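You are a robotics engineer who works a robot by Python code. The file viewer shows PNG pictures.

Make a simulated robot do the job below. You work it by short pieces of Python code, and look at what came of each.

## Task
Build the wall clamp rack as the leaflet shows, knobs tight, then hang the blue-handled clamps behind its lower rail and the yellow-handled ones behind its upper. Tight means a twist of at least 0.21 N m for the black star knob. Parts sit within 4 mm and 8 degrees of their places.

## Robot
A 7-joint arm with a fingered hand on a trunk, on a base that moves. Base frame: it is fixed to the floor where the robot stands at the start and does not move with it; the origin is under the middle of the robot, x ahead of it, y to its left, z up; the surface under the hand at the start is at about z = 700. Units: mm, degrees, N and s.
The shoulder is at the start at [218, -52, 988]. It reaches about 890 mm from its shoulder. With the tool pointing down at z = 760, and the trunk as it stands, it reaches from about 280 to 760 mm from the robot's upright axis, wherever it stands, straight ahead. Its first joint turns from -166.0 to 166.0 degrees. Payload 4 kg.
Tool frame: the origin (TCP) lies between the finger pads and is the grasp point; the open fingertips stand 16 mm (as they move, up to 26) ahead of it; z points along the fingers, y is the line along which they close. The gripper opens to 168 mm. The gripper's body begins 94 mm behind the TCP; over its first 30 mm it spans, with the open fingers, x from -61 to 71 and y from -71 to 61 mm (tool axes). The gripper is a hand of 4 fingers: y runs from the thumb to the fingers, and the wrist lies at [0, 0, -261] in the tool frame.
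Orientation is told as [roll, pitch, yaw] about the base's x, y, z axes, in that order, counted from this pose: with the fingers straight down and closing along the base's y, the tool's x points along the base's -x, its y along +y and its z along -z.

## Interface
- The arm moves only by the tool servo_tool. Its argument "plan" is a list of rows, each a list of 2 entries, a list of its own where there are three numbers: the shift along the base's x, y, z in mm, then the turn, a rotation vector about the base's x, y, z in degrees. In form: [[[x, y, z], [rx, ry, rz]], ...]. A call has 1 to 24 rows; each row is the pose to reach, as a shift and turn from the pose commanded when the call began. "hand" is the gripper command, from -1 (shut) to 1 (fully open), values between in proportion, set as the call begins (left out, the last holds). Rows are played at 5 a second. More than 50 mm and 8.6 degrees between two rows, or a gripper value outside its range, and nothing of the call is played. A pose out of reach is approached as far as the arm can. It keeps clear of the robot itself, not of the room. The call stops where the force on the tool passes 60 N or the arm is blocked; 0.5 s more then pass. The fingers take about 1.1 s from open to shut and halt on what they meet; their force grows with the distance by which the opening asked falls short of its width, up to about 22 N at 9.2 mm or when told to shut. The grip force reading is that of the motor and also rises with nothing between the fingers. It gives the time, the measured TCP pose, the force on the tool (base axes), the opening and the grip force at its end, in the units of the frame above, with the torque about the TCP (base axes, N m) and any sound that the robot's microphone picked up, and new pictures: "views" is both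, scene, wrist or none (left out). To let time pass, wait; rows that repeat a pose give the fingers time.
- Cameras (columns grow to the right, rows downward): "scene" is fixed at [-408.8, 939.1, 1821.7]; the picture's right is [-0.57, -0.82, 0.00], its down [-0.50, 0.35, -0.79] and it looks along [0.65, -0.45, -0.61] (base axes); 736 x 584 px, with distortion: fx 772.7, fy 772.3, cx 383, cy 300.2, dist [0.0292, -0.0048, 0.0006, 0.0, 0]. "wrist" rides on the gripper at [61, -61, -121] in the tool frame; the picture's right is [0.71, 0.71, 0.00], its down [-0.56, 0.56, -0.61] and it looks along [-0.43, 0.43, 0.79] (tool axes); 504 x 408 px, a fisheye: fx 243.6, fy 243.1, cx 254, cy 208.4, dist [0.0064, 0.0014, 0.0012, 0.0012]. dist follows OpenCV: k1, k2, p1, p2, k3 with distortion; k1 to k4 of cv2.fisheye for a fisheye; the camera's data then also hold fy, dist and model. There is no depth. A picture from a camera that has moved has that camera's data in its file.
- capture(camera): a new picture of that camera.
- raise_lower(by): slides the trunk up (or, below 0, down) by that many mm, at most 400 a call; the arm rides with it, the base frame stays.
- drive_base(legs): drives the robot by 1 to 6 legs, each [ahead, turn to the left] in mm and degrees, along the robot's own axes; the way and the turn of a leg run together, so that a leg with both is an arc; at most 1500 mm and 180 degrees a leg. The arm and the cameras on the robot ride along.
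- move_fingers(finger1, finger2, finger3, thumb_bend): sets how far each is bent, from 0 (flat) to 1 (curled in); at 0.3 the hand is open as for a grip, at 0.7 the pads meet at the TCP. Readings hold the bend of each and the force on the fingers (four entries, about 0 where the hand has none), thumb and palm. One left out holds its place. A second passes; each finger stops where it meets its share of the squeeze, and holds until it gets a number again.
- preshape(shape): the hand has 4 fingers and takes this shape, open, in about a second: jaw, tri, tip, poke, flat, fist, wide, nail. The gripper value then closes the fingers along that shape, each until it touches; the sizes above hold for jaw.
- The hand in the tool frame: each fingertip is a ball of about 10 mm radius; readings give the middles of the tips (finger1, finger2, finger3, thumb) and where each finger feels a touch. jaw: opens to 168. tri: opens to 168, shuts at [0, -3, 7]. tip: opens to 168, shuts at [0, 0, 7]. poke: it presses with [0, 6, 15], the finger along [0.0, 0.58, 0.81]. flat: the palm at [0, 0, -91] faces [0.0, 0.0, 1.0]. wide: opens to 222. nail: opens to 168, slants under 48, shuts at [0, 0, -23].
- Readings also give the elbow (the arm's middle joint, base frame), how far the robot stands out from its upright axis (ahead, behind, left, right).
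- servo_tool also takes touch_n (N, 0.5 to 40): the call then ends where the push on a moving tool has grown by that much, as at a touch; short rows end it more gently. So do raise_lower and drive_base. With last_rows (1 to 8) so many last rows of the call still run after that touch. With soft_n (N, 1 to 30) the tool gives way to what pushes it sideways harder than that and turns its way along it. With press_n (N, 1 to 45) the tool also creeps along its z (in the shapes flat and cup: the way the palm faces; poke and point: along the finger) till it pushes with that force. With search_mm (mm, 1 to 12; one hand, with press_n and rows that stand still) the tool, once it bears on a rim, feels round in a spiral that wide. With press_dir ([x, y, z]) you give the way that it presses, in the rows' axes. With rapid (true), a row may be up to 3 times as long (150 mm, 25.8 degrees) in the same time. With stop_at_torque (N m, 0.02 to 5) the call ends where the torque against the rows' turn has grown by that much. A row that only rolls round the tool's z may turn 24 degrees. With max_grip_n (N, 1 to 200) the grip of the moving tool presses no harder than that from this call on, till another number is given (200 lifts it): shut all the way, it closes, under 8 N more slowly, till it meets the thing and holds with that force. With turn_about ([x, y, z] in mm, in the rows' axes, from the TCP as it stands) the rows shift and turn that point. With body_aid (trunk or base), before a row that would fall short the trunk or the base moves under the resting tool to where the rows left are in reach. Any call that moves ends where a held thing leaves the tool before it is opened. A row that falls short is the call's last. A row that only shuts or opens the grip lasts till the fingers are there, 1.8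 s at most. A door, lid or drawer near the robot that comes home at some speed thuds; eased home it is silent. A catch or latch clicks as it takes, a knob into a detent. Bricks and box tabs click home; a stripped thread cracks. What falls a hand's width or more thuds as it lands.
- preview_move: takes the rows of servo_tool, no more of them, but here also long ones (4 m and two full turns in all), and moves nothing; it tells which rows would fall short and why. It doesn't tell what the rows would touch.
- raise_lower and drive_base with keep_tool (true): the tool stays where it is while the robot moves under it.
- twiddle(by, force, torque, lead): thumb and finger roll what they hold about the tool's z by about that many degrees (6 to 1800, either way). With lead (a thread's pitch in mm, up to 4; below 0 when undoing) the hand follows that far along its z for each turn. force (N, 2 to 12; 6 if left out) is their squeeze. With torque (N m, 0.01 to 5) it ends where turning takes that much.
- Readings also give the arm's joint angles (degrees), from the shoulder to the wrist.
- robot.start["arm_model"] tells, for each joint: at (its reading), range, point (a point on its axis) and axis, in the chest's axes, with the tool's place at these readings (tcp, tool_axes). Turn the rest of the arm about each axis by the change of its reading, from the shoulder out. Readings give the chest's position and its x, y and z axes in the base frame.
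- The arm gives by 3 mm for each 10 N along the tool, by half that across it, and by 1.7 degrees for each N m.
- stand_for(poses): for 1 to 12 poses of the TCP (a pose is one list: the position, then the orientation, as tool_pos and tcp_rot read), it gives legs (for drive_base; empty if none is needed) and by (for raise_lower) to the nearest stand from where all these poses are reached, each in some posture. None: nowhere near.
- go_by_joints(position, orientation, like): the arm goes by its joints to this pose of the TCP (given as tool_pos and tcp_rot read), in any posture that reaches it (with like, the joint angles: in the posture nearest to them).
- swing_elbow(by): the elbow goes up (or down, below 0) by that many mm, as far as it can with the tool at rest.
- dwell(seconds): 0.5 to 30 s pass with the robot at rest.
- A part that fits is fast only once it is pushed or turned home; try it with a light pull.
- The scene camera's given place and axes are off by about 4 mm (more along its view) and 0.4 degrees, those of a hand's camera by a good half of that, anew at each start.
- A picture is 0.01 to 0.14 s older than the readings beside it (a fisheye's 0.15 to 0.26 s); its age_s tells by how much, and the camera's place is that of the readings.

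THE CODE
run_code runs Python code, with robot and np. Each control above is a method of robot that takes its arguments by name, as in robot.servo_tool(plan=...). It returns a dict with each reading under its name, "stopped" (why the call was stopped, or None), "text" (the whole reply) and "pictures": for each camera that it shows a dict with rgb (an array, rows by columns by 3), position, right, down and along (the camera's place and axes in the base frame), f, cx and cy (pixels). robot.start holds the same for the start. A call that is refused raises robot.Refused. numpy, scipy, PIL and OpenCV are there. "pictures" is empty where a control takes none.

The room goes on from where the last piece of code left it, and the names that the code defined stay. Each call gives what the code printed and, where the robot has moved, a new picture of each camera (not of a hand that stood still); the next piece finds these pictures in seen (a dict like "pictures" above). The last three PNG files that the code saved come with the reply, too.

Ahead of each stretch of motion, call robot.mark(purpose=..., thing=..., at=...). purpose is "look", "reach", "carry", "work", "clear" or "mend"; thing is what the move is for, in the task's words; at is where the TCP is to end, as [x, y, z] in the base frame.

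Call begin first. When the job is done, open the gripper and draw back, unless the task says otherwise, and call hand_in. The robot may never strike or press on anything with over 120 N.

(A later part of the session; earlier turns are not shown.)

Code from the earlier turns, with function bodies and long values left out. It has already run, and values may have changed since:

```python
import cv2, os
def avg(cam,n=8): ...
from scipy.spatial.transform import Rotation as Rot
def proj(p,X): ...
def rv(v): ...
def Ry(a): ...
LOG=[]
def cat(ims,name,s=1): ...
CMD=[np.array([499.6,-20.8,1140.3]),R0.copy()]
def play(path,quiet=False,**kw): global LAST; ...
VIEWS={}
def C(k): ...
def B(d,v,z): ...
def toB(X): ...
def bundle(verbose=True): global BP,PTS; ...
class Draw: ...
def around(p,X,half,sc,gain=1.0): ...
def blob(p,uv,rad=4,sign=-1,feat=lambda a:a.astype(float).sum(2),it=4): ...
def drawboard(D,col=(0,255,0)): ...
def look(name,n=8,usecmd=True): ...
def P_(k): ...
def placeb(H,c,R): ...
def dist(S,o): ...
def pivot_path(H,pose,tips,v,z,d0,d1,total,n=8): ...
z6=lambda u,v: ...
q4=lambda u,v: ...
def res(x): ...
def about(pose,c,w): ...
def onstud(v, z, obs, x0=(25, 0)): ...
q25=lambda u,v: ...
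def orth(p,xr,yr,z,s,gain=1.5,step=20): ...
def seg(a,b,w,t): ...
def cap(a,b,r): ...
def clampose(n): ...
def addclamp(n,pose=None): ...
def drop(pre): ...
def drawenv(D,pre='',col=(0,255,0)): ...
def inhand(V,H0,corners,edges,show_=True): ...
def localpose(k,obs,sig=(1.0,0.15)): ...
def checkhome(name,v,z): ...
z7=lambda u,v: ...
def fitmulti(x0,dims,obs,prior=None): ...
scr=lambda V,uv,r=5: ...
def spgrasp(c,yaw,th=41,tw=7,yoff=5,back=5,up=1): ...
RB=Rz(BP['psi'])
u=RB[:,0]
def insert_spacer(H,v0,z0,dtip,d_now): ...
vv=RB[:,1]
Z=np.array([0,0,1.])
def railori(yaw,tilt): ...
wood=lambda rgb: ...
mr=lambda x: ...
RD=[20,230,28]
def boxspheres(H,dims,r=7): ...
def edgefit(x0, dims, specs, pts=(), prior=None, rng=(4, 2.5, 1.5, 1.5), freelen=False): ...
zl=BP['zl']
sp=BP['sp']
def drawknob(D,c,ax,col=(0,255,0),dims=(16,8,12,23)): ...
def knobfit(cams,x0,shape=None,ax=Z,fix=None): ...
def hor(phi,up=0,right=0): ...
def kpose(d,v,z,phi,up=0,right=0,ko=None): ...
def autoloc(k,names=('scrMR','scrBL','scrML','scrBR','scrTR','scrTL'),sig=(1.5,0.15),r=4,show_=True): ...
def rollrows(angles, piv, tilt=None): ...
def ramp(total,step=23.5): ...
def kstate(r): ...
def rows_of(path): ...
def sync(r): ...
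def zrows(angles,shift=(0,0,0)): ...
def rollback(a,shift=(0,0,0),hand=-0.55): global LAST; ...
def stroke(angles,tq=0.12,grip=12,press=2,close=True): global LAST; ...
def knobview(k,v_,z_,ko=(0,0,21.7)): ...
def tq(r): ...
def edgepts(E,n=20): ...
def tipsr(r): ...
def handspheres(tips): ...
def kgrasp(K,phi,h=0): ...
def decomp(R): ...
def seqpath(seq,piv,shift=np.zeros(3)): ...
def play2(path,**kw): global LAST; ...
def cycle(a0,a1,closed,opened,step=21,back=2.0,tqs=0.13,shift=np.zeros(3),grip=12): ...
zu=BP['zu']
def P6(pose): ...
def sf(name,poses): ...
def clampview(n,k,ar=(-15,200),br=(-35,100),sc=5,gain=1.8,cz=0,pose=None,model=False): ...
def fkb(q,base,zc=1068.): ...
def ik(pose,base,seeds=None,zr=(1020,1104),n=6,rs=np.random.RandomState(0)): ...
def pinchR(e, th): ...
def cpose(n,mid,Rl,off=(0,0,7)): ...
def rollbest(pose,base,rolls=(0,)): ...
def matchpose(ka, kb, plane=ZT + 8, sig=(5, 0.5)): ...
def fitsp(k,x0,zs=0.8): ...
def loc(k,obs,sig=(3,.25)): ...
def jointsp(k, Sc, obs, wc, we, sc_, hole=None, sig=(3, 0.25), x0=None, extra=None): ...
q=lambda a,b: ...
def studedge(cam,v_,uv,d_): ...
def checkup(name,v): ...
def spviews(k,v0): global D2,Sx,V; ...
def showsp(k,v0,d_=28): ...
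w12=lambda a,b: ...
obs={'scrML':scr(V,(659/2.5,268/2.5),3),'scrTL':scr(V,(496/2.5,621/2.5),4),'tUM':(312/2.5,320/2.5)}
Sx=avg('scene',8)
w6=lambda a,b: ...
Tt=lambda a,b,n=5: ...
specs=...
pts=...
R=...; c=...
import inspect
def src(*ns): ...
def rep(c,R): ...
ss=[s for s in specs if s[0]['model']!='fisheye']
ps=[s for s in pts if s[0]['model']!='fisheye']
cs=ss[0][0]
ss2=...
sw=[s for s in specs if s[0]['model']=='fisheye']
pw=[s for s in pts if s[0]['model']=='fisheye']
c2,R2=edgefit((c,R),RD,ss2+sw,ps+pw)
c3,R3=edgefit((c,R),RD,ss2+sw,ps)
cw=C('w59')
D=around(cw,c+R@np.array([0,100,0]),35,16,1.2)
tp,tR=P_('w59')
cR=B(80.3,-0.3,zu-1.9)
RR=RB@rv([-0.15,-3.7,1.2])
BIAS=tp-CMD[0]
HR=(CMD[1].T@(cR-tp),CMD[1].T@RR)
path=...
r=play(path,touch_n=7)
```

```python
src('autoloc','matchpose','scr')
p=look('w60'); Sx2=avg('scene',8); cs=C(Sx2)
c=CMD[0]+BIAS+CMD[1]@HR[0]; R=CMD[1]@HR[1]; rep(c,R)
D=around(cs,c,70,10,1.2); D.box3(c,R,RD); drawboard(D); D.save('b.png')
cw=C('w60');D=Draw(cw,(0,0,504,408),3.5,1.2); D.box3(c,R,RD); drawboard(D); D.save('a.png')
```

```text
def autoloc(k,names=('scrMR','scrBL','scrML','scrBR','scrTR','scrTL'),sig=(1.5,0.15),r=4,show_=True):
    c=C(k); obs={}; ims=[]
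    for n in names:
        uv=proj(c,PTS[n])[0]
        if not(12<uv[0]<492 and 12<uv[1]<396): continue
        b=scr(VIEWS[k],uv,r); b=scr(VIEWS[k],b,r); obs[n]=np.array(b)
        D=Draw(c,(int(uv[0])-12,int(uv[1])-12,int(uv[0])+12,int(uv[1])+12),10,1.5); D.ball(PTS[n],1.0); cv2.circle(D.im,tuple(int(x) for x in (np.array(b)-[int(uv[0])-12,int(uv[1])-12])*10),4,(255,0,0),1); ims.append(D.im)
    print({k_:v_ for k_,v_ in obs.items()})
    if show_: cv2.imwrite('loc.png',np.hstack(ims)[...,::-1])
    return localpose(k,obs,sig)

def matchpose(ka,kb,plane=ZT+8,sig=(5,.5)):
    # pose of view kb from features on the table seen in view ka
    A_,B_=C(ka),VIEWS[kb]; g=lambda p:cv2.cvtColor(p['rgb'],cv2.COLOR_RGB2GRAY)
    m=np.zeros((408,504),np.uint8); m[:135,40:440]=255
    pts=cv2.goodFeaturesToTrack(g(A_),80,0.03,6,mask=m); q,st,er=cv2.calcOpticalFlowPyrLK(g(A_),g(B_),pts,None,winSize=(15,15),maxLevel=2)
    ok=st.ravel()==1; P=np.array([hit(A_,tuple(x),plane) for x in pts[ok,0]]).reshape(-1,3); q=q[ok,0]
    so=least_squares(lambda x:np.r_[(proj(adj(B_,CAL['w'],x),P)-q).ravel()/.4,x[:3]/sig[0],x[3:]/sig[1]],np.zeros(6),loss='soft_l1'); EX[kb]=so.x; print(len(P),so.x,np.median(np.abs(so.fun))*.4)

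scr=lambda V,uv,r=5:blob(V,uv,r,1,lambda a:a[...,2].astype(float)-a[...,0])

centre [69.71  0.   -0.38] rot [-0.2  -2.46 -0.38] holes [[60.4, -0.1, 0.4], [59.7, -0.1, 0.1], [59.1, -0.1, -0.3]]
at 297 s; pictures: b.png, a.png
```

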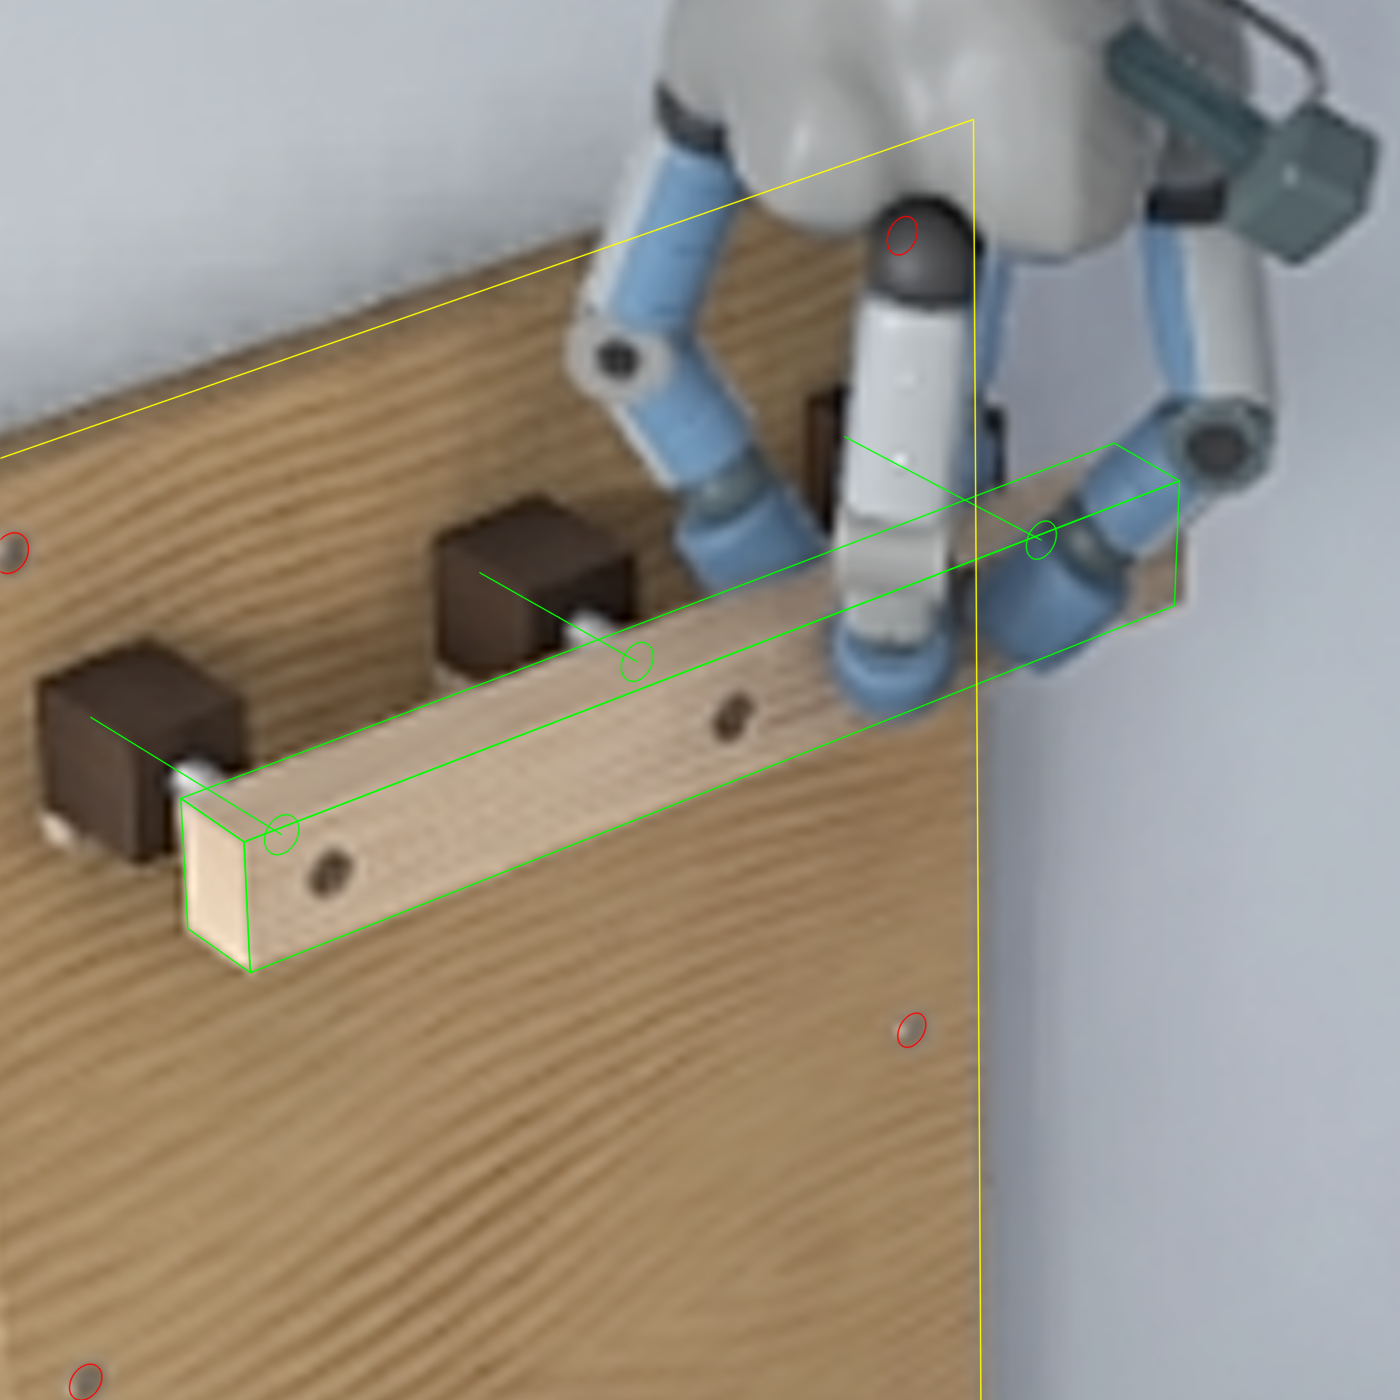

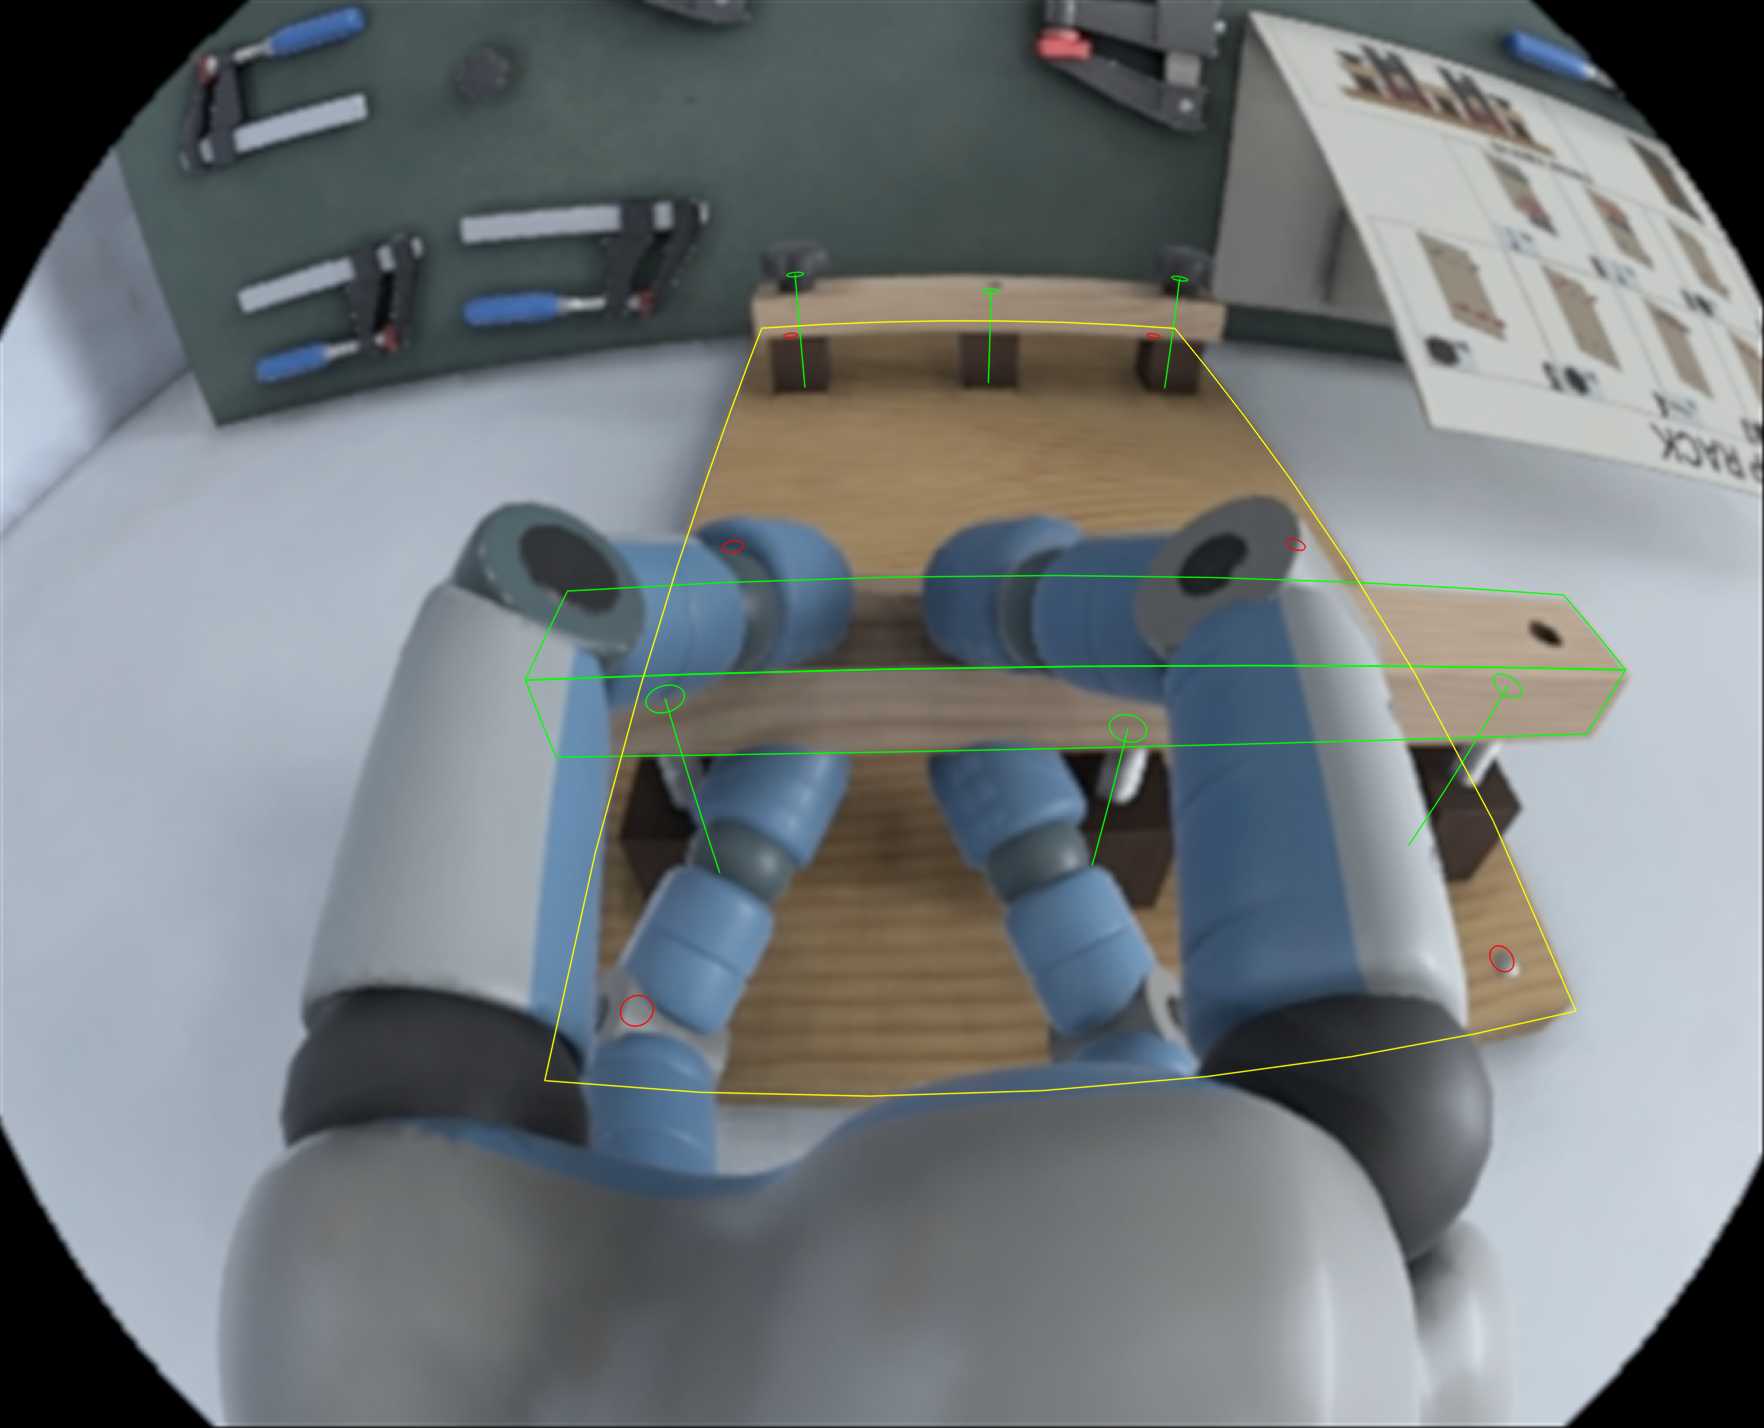

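```python
for n in PTS: print(n, toB(PTS[n]).round(1), end=' | ')
cw=C('w60')
ims=[]
for n in ['scrTL','tLM']:
    D=around(cw,PTS[n],14,18,1.3); D.ball(PTS[n],1.5); ims.append(D.im); print(n,proj(cw,PTS[n]))
D=around(cw,B(32,sp,zu),28,9,1.8); drawboard(D); ims.append(D.im)
cat(ims,'a.png')
ims=[]
for s in(-1,0):
    D=around(cw,B(32,s*sp,zu),28,14,1.8); drawboard(D); ims.append(D.im)
cat(ims,'b.png')
print([l['wrist_torque'] for l in LOG[-4:]],[l['contact_force'] for l in LOG[-4:]])
```

```text
tLR [ 62.2 -94.7 821.5] | bLR [  0.  -94.7 821.5] | tLM [ 50.6  -0.  821.5] | bLM [ -0.    0.  821.5] | tLL [ 62.2  94.7 821.5] | bLL [ -0.   94.7 821.5] | tUR [  62.2  -94.7 1116.1] | bUR [   0.   -94.7 1116.1] | tUM [  50.6   -0.  1116.1] | bUM [  -0.     0.  1116.1] | tUL [  62.2   94.7 1116.1] | bUL [  -0.    94.7 1116.1] | scrBR [   1.  -110.   741.2] | scrBL [  1.  110.  741.2] | scrMR [   1.  -110.   971.2] | scrML [  1.  110.  971.2] | scrTR [   1. -110. 1156.] | scrTL [   1.  110. 1156.] | rivC [ 206.5 -135.   719.1] | rivR [ 334.7 -480.9  720.6] | corner [  -8.5 -596.   703.9] | leafBR [204.8 154.1 707.5] | barB1b [  83.7 -317.9  712.3] | boardBR [   1.1 -130.1  717.8] | leafBL [203.4 571.1 705.3] | st1 [ 235.4 -250.1  703.7] | st2 [ 146.5 -162.5  702.1] | st3 [ 166.7 -302.5  703.8] | rivL [142.3 122.5 718.4] | eLL [ 31.5  94.7 821.5] | eLM [ 31.5  -0.  821.5] | eLR [ 31.5 -94.7 821.5] | cLL [ 31.5 108.3 834.1] | cLM [ 31.5  13.6 834.1] | cLR [  31.5 -108.3  834.1] | rLL [ 52.   94.7 821.5] | eUL [  31.8   94.7 1116.1] | eUM [  31.8   -0.  1116.1] | eUR [  31.8  -94.7 1116.1] | scrTL [[428.96 273.78]]
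tLM [[283.02  83.06]]
[[0.0, 0.02, 0.03], [0.0, 0.04, 0.03], [-0.05, 0.0, 0.0], [-0.01, 0.04, -0.08]] [[0.2, -0.4, -0.3], [-0.3, 0.3, -0.5], [0.6, 0.1, -0.8], [-2.9, -0.1, -0.8]]
at 297 s; pictures: a.png, b.png
```

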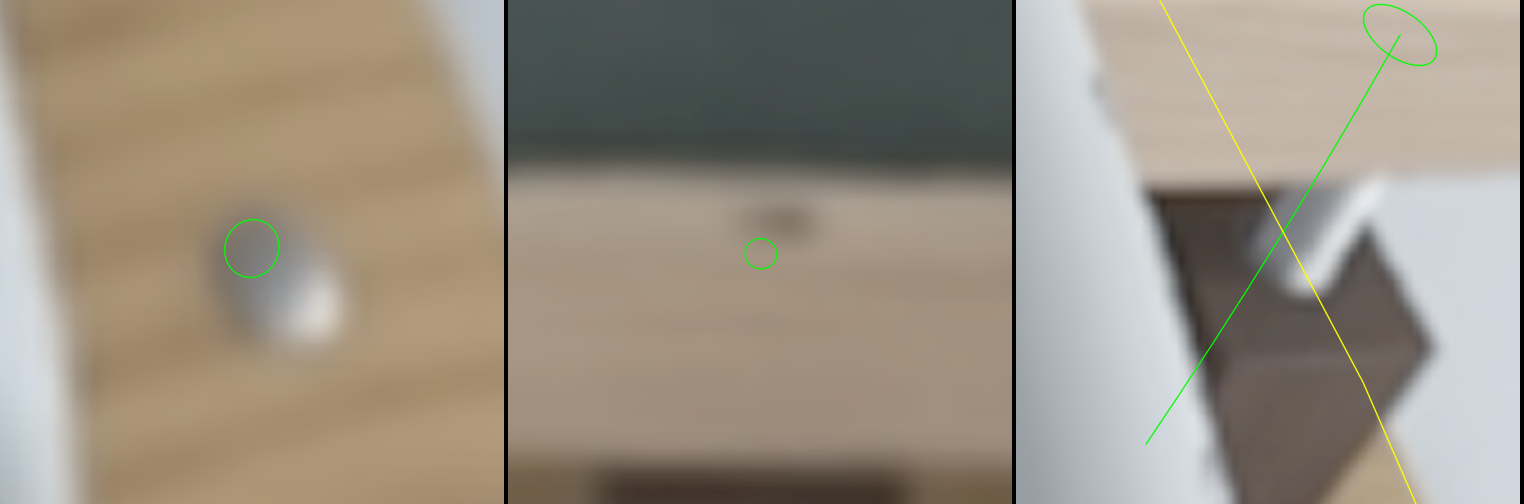

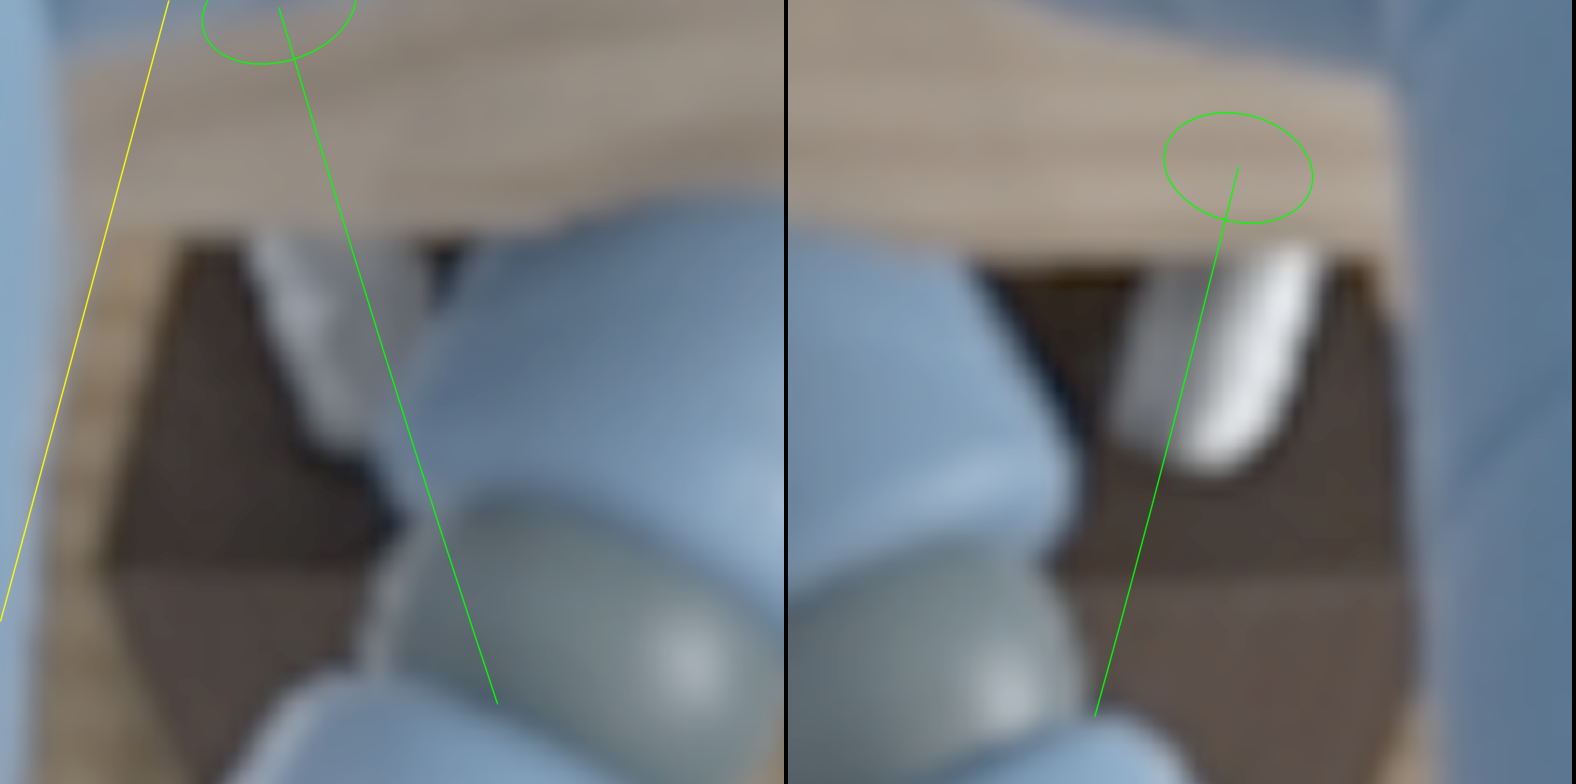

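```python
cw=C('w60')
D=around(cw,PTS['scrTL'],14,18,1.3); o1=D.uv(277,278)
D=around(cw,PTS['tLM'],14,18,1.3); o2=D.uv(779-508,222)
D=around(cw,B(32,sp,zu),28,9,1.8); o3=D.uv(1293-1016,262)
D=around(cw,B(32,0,zu),28,14,1.8); o4=D.uv(1192-788,410)
PTS['hLM']=B(52,0,zl)
print(o1,o2,o3,o4)
obs={'scrTL':o1,'hLM':o2,'eUL':o3,'eUM':o4}
tp=localpose('w60',obs,(3,.3)); print('real-cmd',RB.T@(tp[0]-CMD[0]))
cw=C('w60'); cs=C(Sx2)
sp2=[((cw if s[0]['model']=='fisheye' else cs),)+tuple(s[1:]) for s in ss2+sw]
hl=lambda cam,l:np.array(blob(cam,proj(cam,c+R@np.array(l))[0],3,-1))
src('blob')
```

```text
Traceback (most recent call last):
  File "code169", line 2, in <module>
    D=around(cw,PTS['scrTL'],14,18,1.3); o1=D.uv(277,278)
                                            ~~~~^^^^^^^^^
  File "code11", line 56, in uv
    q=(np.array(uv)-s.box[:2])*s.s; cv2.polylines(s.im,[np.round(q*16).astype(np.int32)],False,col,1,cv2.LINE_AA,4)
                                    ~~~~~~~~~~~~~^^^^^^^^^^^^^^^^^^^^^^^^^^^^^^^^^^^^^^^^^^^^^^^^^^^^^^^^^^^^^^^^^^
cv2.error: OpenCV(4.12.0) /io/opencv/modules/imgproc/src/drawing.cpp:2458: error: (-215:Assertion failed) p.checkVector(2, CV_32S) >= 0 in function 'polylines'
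at 297 s; pictures: none, as the robot has not moved
```

```python
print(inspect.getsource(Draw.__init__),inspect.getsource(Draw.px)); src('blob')
cw=C('w60')
D=around(cw,PTS['scrTL'],14,18,1.3); o1=D.px(277,278)
D=around(cw,PTS['tLM'],14,18,1.3); o2=D.px(779-508,222)
D=around(cw,B(32,sp,zu),28,9,1.8); o3=D.px(1293-1016,262)
D=around(cw,B(32,0,zu),28,14,1.8); o4=D.px(1192-788,410)
PTS['hLM']=B(52,0,zl)
print(o1,o2,o3,o4)
obs={'scrTL':o1,'hLM':o2,'eUL':o3,'eUM':o4}
tp=localpose('w60',obs,(3,.3)); print('real-cmd',RB.T@(tp[0]-CMD[0]))
cw=C('w60'); cs=C(Sx2)
sp2=[((cw if s[0]['model']=='fisheye' else cs),)+tuple(s[1:]) for s in ss2+sw]
c4,R4=edgefit((c,R),RD,sp2); rep(c4,R4)
ims=[]
for s in (1,0):
    D=around(cs,c4+R4@np.array([-10,s*sp,0]),12,25,1.2); D.ring(c4+R4@np.array([-10,s*sp,0]),R4[:,0],4.5); ims.append(D.im)
D=around(cw,c4+R4@np.array([-10,sp,0]),12,25,1.2); D.ring(c4+R4@np.array([-10,sp,0]),R4[:,0],4.5); ims.append(D.im)
cat(ims,'a.png')
D=around(cs,c,70,10,1.2); D.box3(c4,R4,RD); drawboard(D); D.save('b.png')
```

```text
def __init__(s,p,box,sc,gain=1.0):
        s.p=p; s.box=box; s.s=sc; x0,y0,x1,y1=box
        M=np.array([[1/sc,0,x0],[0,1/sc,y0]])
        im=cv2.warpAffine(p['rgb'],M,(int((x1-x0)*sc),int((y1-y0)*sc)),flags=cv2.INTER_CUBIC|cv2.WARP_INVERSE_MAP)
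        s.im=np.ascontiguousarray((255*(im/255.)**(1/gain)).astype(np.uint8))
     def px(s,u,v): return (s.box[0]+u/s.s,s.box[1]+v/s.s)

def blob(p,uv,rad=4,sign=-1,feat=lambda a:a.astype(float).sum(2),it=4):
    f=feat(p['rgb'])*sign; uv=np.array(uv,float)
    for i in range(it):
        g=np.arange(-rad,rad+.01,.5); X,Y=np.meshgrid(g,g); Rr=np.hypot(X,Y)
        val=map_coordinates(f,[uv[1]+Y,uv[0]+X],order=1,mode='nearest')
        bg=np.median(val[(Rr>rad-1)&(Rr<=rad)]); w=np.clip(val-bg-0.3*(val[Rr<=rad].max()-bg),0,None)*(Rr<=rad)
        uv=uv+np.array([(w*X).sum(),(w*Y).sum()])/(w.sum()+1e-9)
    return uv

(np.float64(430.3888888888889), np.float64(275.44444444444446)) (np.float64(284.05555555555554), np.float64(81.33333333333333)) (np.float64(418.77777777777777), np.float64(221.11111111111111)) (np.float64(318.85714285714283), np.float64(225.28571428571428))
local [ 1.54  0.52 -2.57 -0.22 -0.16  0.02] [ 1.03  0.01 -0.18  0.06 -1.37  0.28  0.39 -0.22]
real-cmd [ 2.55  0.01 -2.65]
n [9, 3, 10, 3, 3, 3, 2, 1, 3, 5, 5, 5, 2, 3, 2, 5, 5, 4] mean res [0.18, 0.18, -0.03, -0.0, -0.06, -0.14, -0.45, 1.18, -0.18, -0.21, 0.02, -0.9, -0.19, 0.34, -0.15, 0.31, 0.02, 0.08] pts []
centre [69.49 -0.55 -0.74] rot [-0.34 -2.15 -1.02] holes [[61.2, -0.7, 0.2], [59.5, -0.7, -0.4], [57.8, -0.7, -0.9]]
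at 297 s; pictures: a.png, b.png
```

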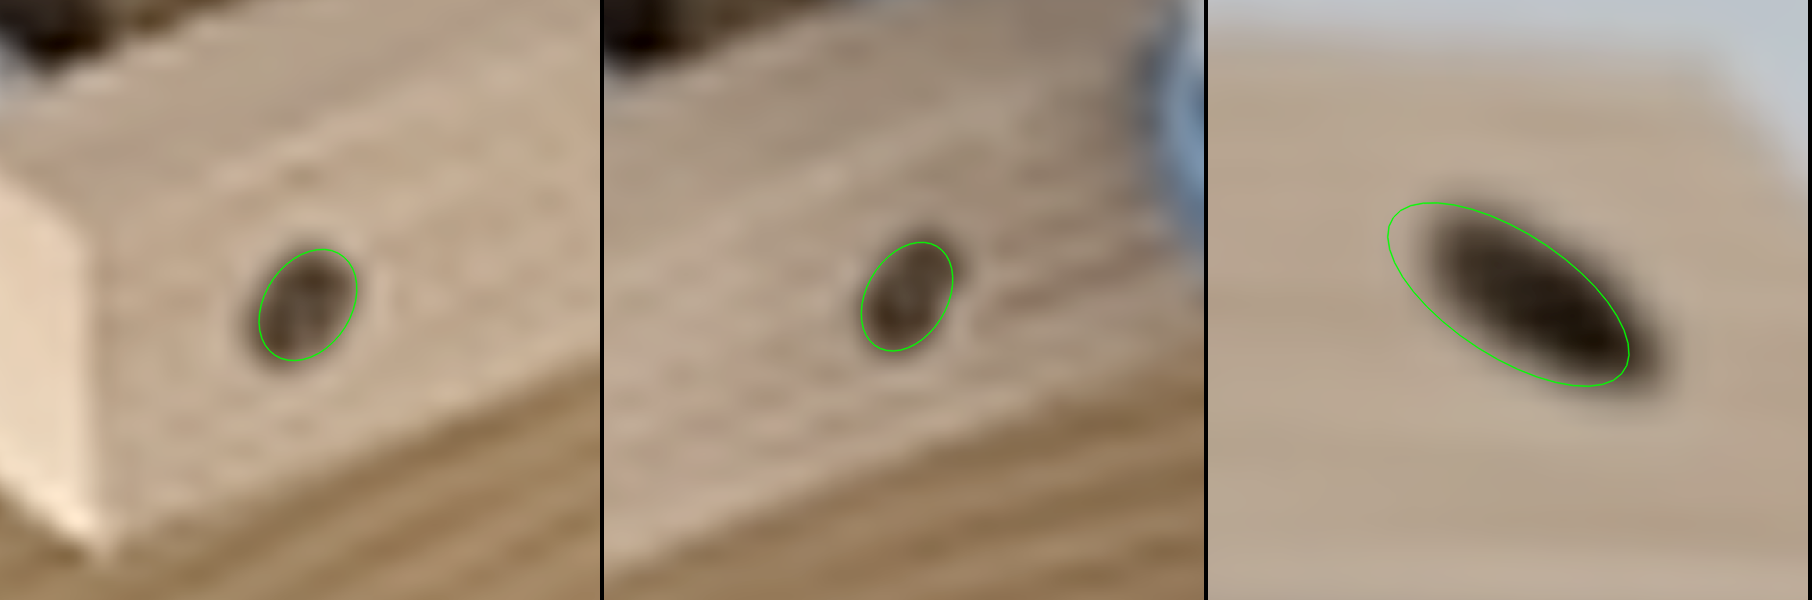

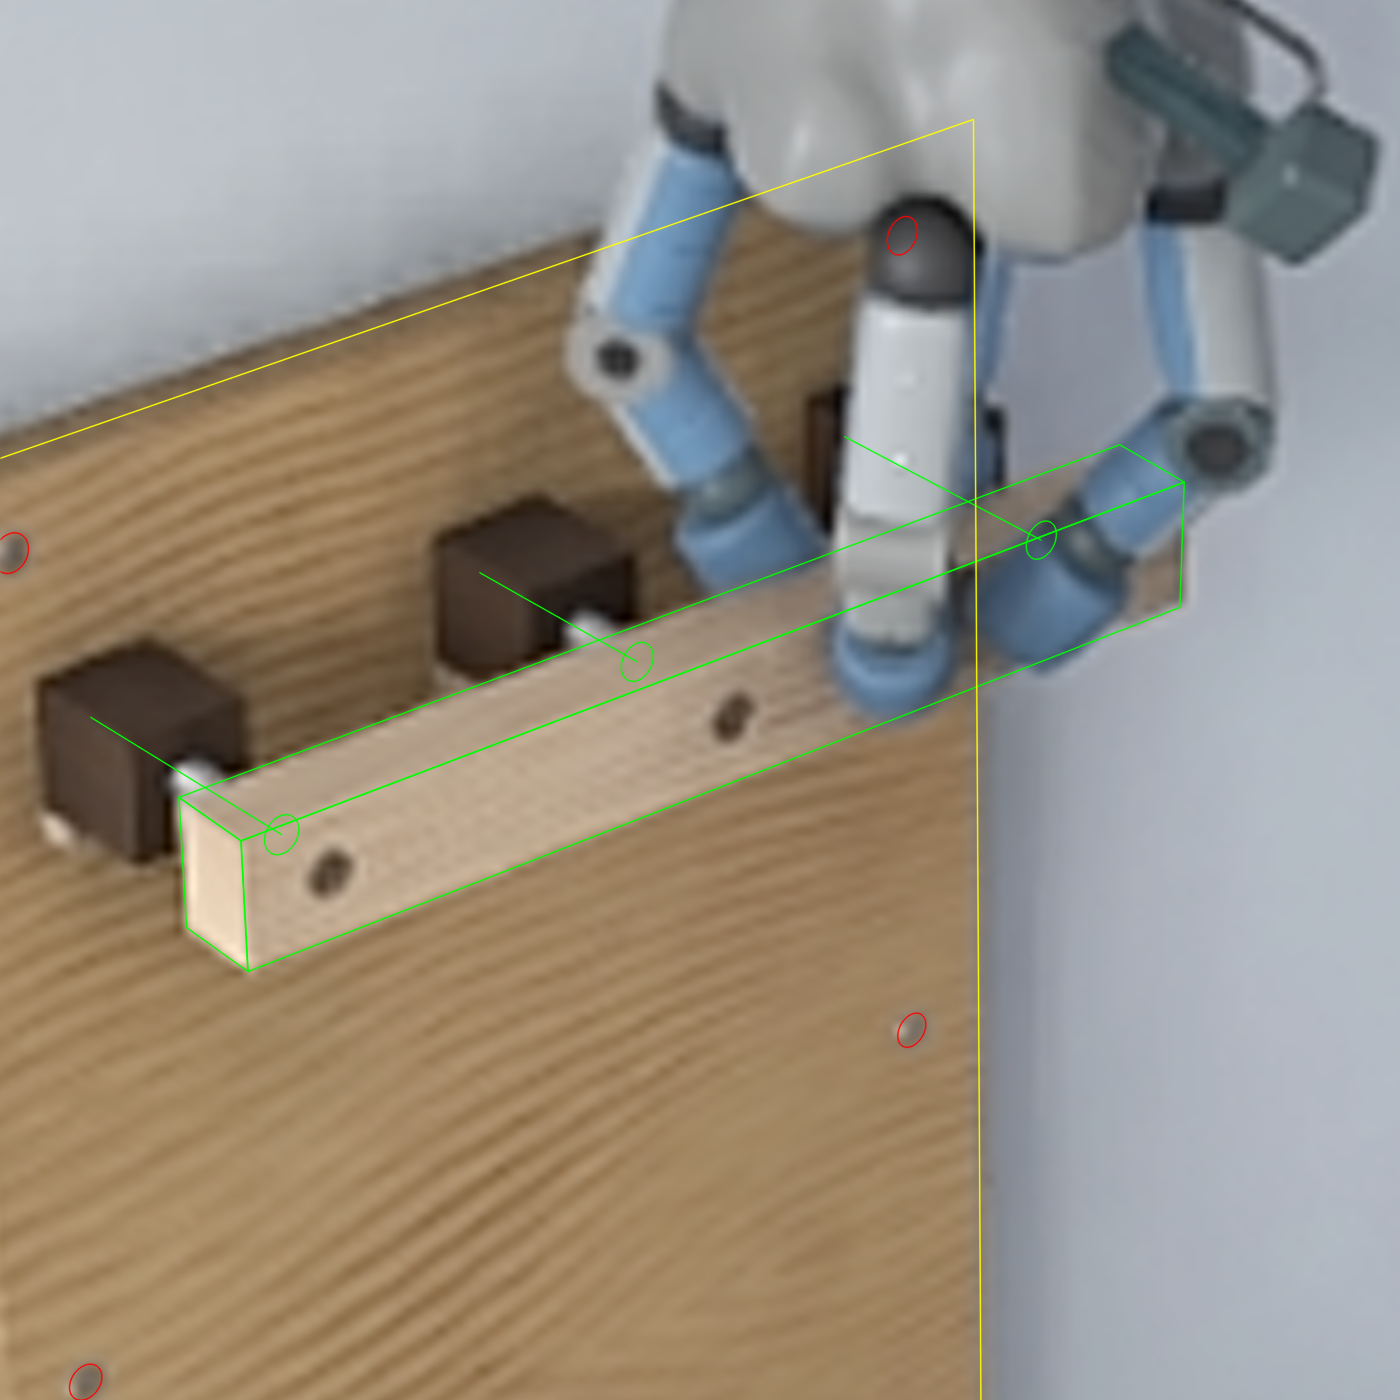

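```python
ex=[(cs,(1,-1,1),(1,1,1),np.array([.03,.05,.07,.09,.11]),.25),(cs,(-1,-1,-1),(-1,1,-1),np.array([.01,.025,.04]),.25),(cs,(-1,-1,-1),(-1,-1,1),np.array([.12,.22,.32]),.4)]
spw=[s for s in sp2 if s[0]['model']=='fisheye']; sps=[s for s in sp2 if s[0]['model']!='fisheye']
pr=lambda c,R:[(toB(c+R@np.array([10,-sp,0]))[0]-62.0)/.3]
for RDx in ([20,230,28],[20,231.5,28],[20,231.5,28.6]):
    c5,R5=edgefit((c4,R4),RDx,sp2+ex,prior=pr); rep(c5,R5)
ims=[]
D=around(cs,c5+R5@np.array([0,-100,0]),18,25,1.2); D.box3(c5,R5,RDx); ims.append(D.im)
D=around(cs,c5+R5@np.array([0,-100,0]),18,25,1.2); ims.append(D.im)
cat(ims,'a.png')
D=Draw(cw,(150,140,480,240),5.5,1.2); D.box3(c5,R5,RDx); D.save('b.png')
print(seen['scene']['rgb'].shape)
```

```text
n [9, 3, 10, 3, 3, 3, 2, 1, 3, 5, 5, 5, 2, 3, 2, 5, 5, 4, 5, 3, 3] mean res [0.2, 0.23, -0.01, 0.06, -0.06, -0.18, -0.2, 0.91, -0.41, -0.24, -0.02, -0.81, -0.16, 0.36, -0.11, 0.34, 0.04, 0.08, 0.39, -0.21, -0.2] pts []
centre [69.82 -0.57 -0.44] rot [-0.49 -1.93 -1.2 ] holes [[61.8, -0.8, 0.7], [59.8, -0.8, -0.1], [57.8, -0.8, -0.9]]
n [10, 2, 10, 3, 3, 3, 2, 2, 3, 5, 5, 5, 2, 3, 2, 5, 5, 4, 5, 3, 3] mean res [0.07, 0.12, -0.03, -0.03, 0.04, -0.23, 0.15, 0.78, -0.21, -0.18, 0.02, -0.88, -0.16, 0.29, -0.14, 0.31, 0.01, 0.05, 0.38, -0.18, 0.17] pts []
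centre [69.66 -1.17 -0.54] rot [-0.47 -2.21 -1.14] holes [[61.6, -1.3, 0.6], [59.7, -1.4, -0.2], [57.8, -1.4, -0.9]]
n [10, 2, 10, 3, 3, 3, 2, 2, 3, 5, 5, 5, 2, 3, 2, 5, 5, 4, 5, 3, 3] mean res [0.17, 0.15, -0.2, 0.04, 0.13, -0.17, 0.11, 0.75, -0.34, -0.38, -0.03, -0.99, -0.0, 0.47, 0.0, 0.45, 0.1, -0.03, 0.38, -0.4, 0.11] pts []
centre [69.49 -1.37 -0.8 ] rot [-0.4  -2.82 -1.05] holes [[61.3, -1.5, 0.3], [59.5, -1.5, -0.3], [57.8, -1.6, -0.9]]
(584, 736, 3)
at 297 s; pictures: a.png, b.png
```

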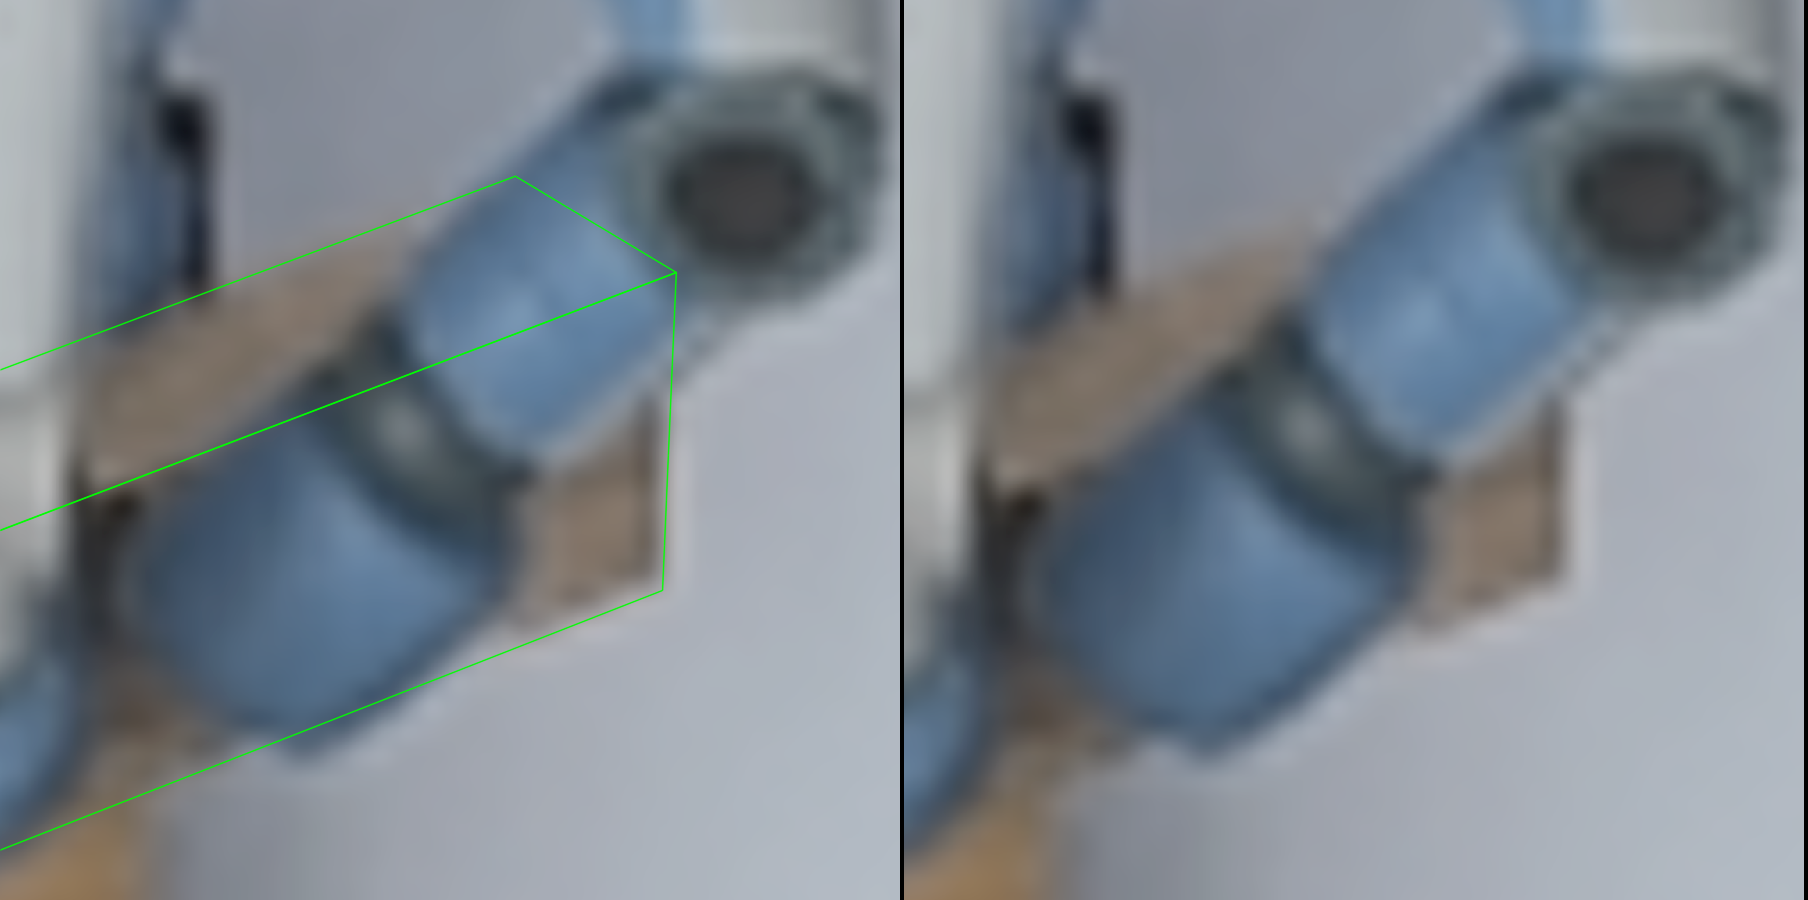

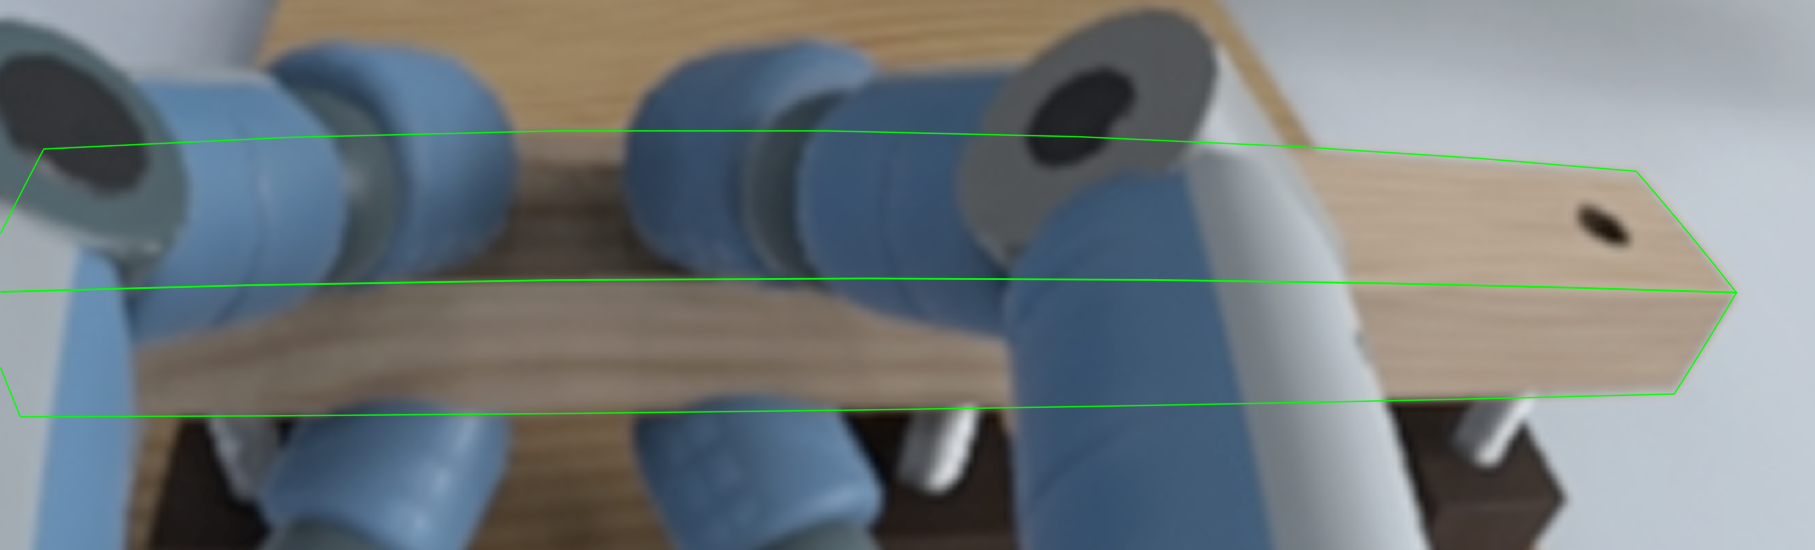

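```python
piv_=B(60,sp,zu)-BIAS; P0=(CMD[0].copy(),CMD[1].copy())
path=[]
for a,dv,dd in ((0.15,0.3,0.3),(0.3,0.5,0.6),(0.45,0.6,0.9),(0.45,0.6,1.2),(0.45,0.6,1.2)):
    p_,R_=about(P0,piv_,u*a); path.append((p_+vv*dv+u*dd,R_))
print(u,vv,np.round(rows_of(path)[-1],2))
robot.mark(purpose='carry',thing='upper rail onto the upper studs',at=[float(x) for x in path[-1][0]])
r=play(path)
print('F',RB.T@np.array(r['contact_force']),r.get('mean force'))
```

```text
[0.99 0.11 0.  ] [-0.11  0.99  0.  ] [[ 1.13  0.64 -1.12]
 [ 0.45  0.05 -0.  ]]
clock=298.9; stopped=None; tool_pos=[751.6, 179.2, 1130.3]; tcp_rot=[6.4, -5.5, -40.4]; contact_force=[-3.0, 0.4, 0.8]; wrist_torque=[-0.09, 0.06, -0.19]; grip_width=29.0; gripper_force=14.0; bend=[0.64, 0.63, 0.63, 0.64]; finger forces=[11.8, 13.8, 14.6, 0.0, 20.9, 0.0]; fingertips=[[22.4, -0.7, 5.9], [-0.1, 25.9, 5.8], [-23.5, -0.6, 5.2], [0.0, -21.6, 6.1]]; joint angles=[-23.1, 14.7, 17.0, 64.3, 24.6, 90.4, -66.3]
  err [-0.73 -0.84  0.92] [0.16 0.35 0.02]
F [-2.94  0.74  0.8 ] None
at 299 s; pictures: scene, wrist
```

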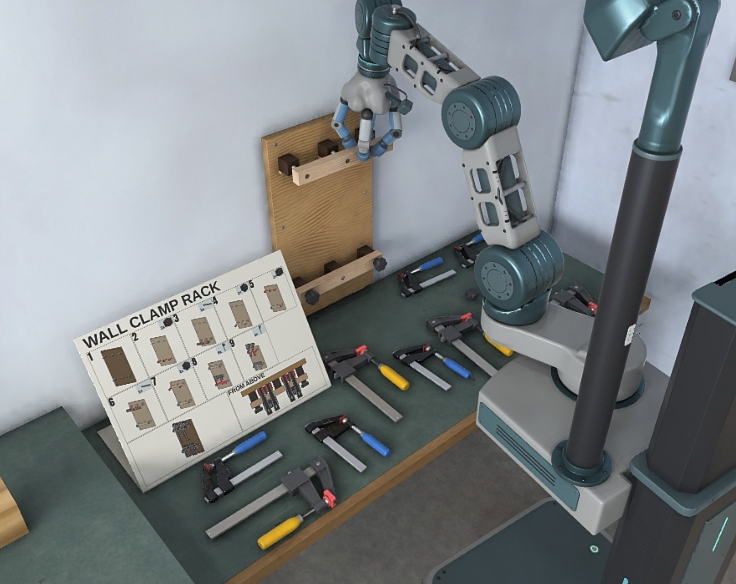

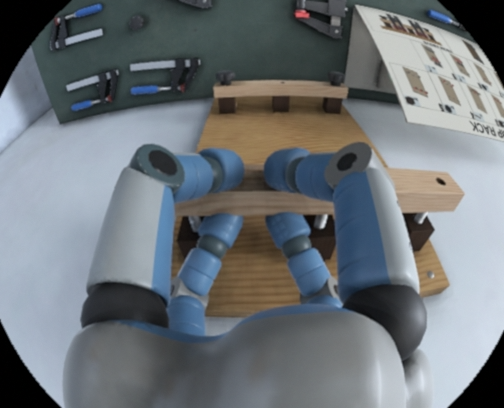

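```python
p=look('w61'); Sx3=avg('scene',8); cs3=C(Sx3)
matchpose('w60','w61'); cw=C('w61')
def flow(A_,B_,uv,w=9):
    g=lambda p:cv2.cvtColor(p['rgb'],cv2.COLOR_RGB2GRAY)
    q,st,er=cv2.calcOpticalFlowPyrLK(g(A_),g(B_),np.array([uv],np.float32).reshape(-1,1,2),None,winSize=(w,w),maxLevel=0); return q.reshape(-1,2)-np.array(uv).reshape(-1,2)
for l in ([-10,-115,-14],[-10,0,0],[-10,sp,0],[-10,115,14]):
    uv=proj(cs,c5+R5@np.array(l))[0]; print(l,flow(Sx2,Sx3,uv))
print('px per mm',[ (proj(cs,c5+e)-proj(cs,c5))[0] for e in (u,vv,Z)])
for n in ('scrTL','eUL','eUM','hLM'):
    print(n,flow(VIEWS['w60'],VIEWS['w61'],np.array(obs[n])))
print('hole in wrist',flow(VIEWS['w60'],VIEWS['w61'],proj(C('w60'),c5+R5@np.array([-10,sp,0]))[0]))
obs={n:np.array(obs[n])+flow(VIEWS['w60'],VIEWS['w61'],np.array(obs[n]))[0] for n in obs}
tp=localpose('w61',obs,(3,.3)); print('real-cmd',RB.T@(tp[0]-CMD[0]),'moved',RB.T@(tp[0]-P_('w60')[0])); cw=C('w61')
sp3=[((cw if s[0]['model']=='fisheye' else cs3),)+tuple(s[1:]) for s in sp2+ex]
c6,R6=edgefit((c5,R5),RD,sp3,prior=pr); rep(c6,R6)
print(robot.dwell.__doc__)
```

```text
80 [ 0.88 -0.22 -2.25 -0.14 -0.13  0.09] 0.09840732856594059
[-10, -115, -14] [[-0.04  0.12]]
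[-10, 0, 0] [[-0.08 -0.17]]
[-10, np.float64(94.66592811120886), 0] [[-0.22 -0.43]]
[-10, 115, 14] [[-0.32 -0.42]]
px per mm [array([-0.32, -0.18]), array([-0.4 ,  0.16]), array([-0.01, -0.46])]
scrTL [[-0.04 -1.46]]
eUL [[-0.63 -1.08]]
eUM [[ 0.19 -0.52]]
hLM [[-1.72  0.78]]
hole in wrist [[-0.91  0.13]]
local [ 0.71 -0.07 -1.84 -0.21 -0.14  0.07] [ 0.95  0.01 -0.14  0.04 -1.18  0.13  0.26 -0.09]
real-cmd [ 1.43 -0.89 -1.29] moved [ 0.08 -0.4   0.23]
n [9, 3, 10, 3, 3, 3, 2, 1, 3, 5, 5, 5, 2, 3, 2, 5, 5, 4, 5, 3, 3] mean res [0.22, 0.14, 0.04, 0.02, -0.09, -0.32, -0.15, 1.0, -0.4, -0.33, -0.05, -0.7, -0.25, 0.37, -0.2, 0.42, 0.06, 0.08, 0.3, -0.23, -0.17] pts []
centre [69.42 -0.62 -0.23] rot [-0.24 -1.44 -1.51] holes [[61.9, -0.8, 0.4], [59.4, -0.9, 0.0], [56.9, -0.9, -0.4]]
None
at 299 s; pictures: none, as the robot has not moved
```

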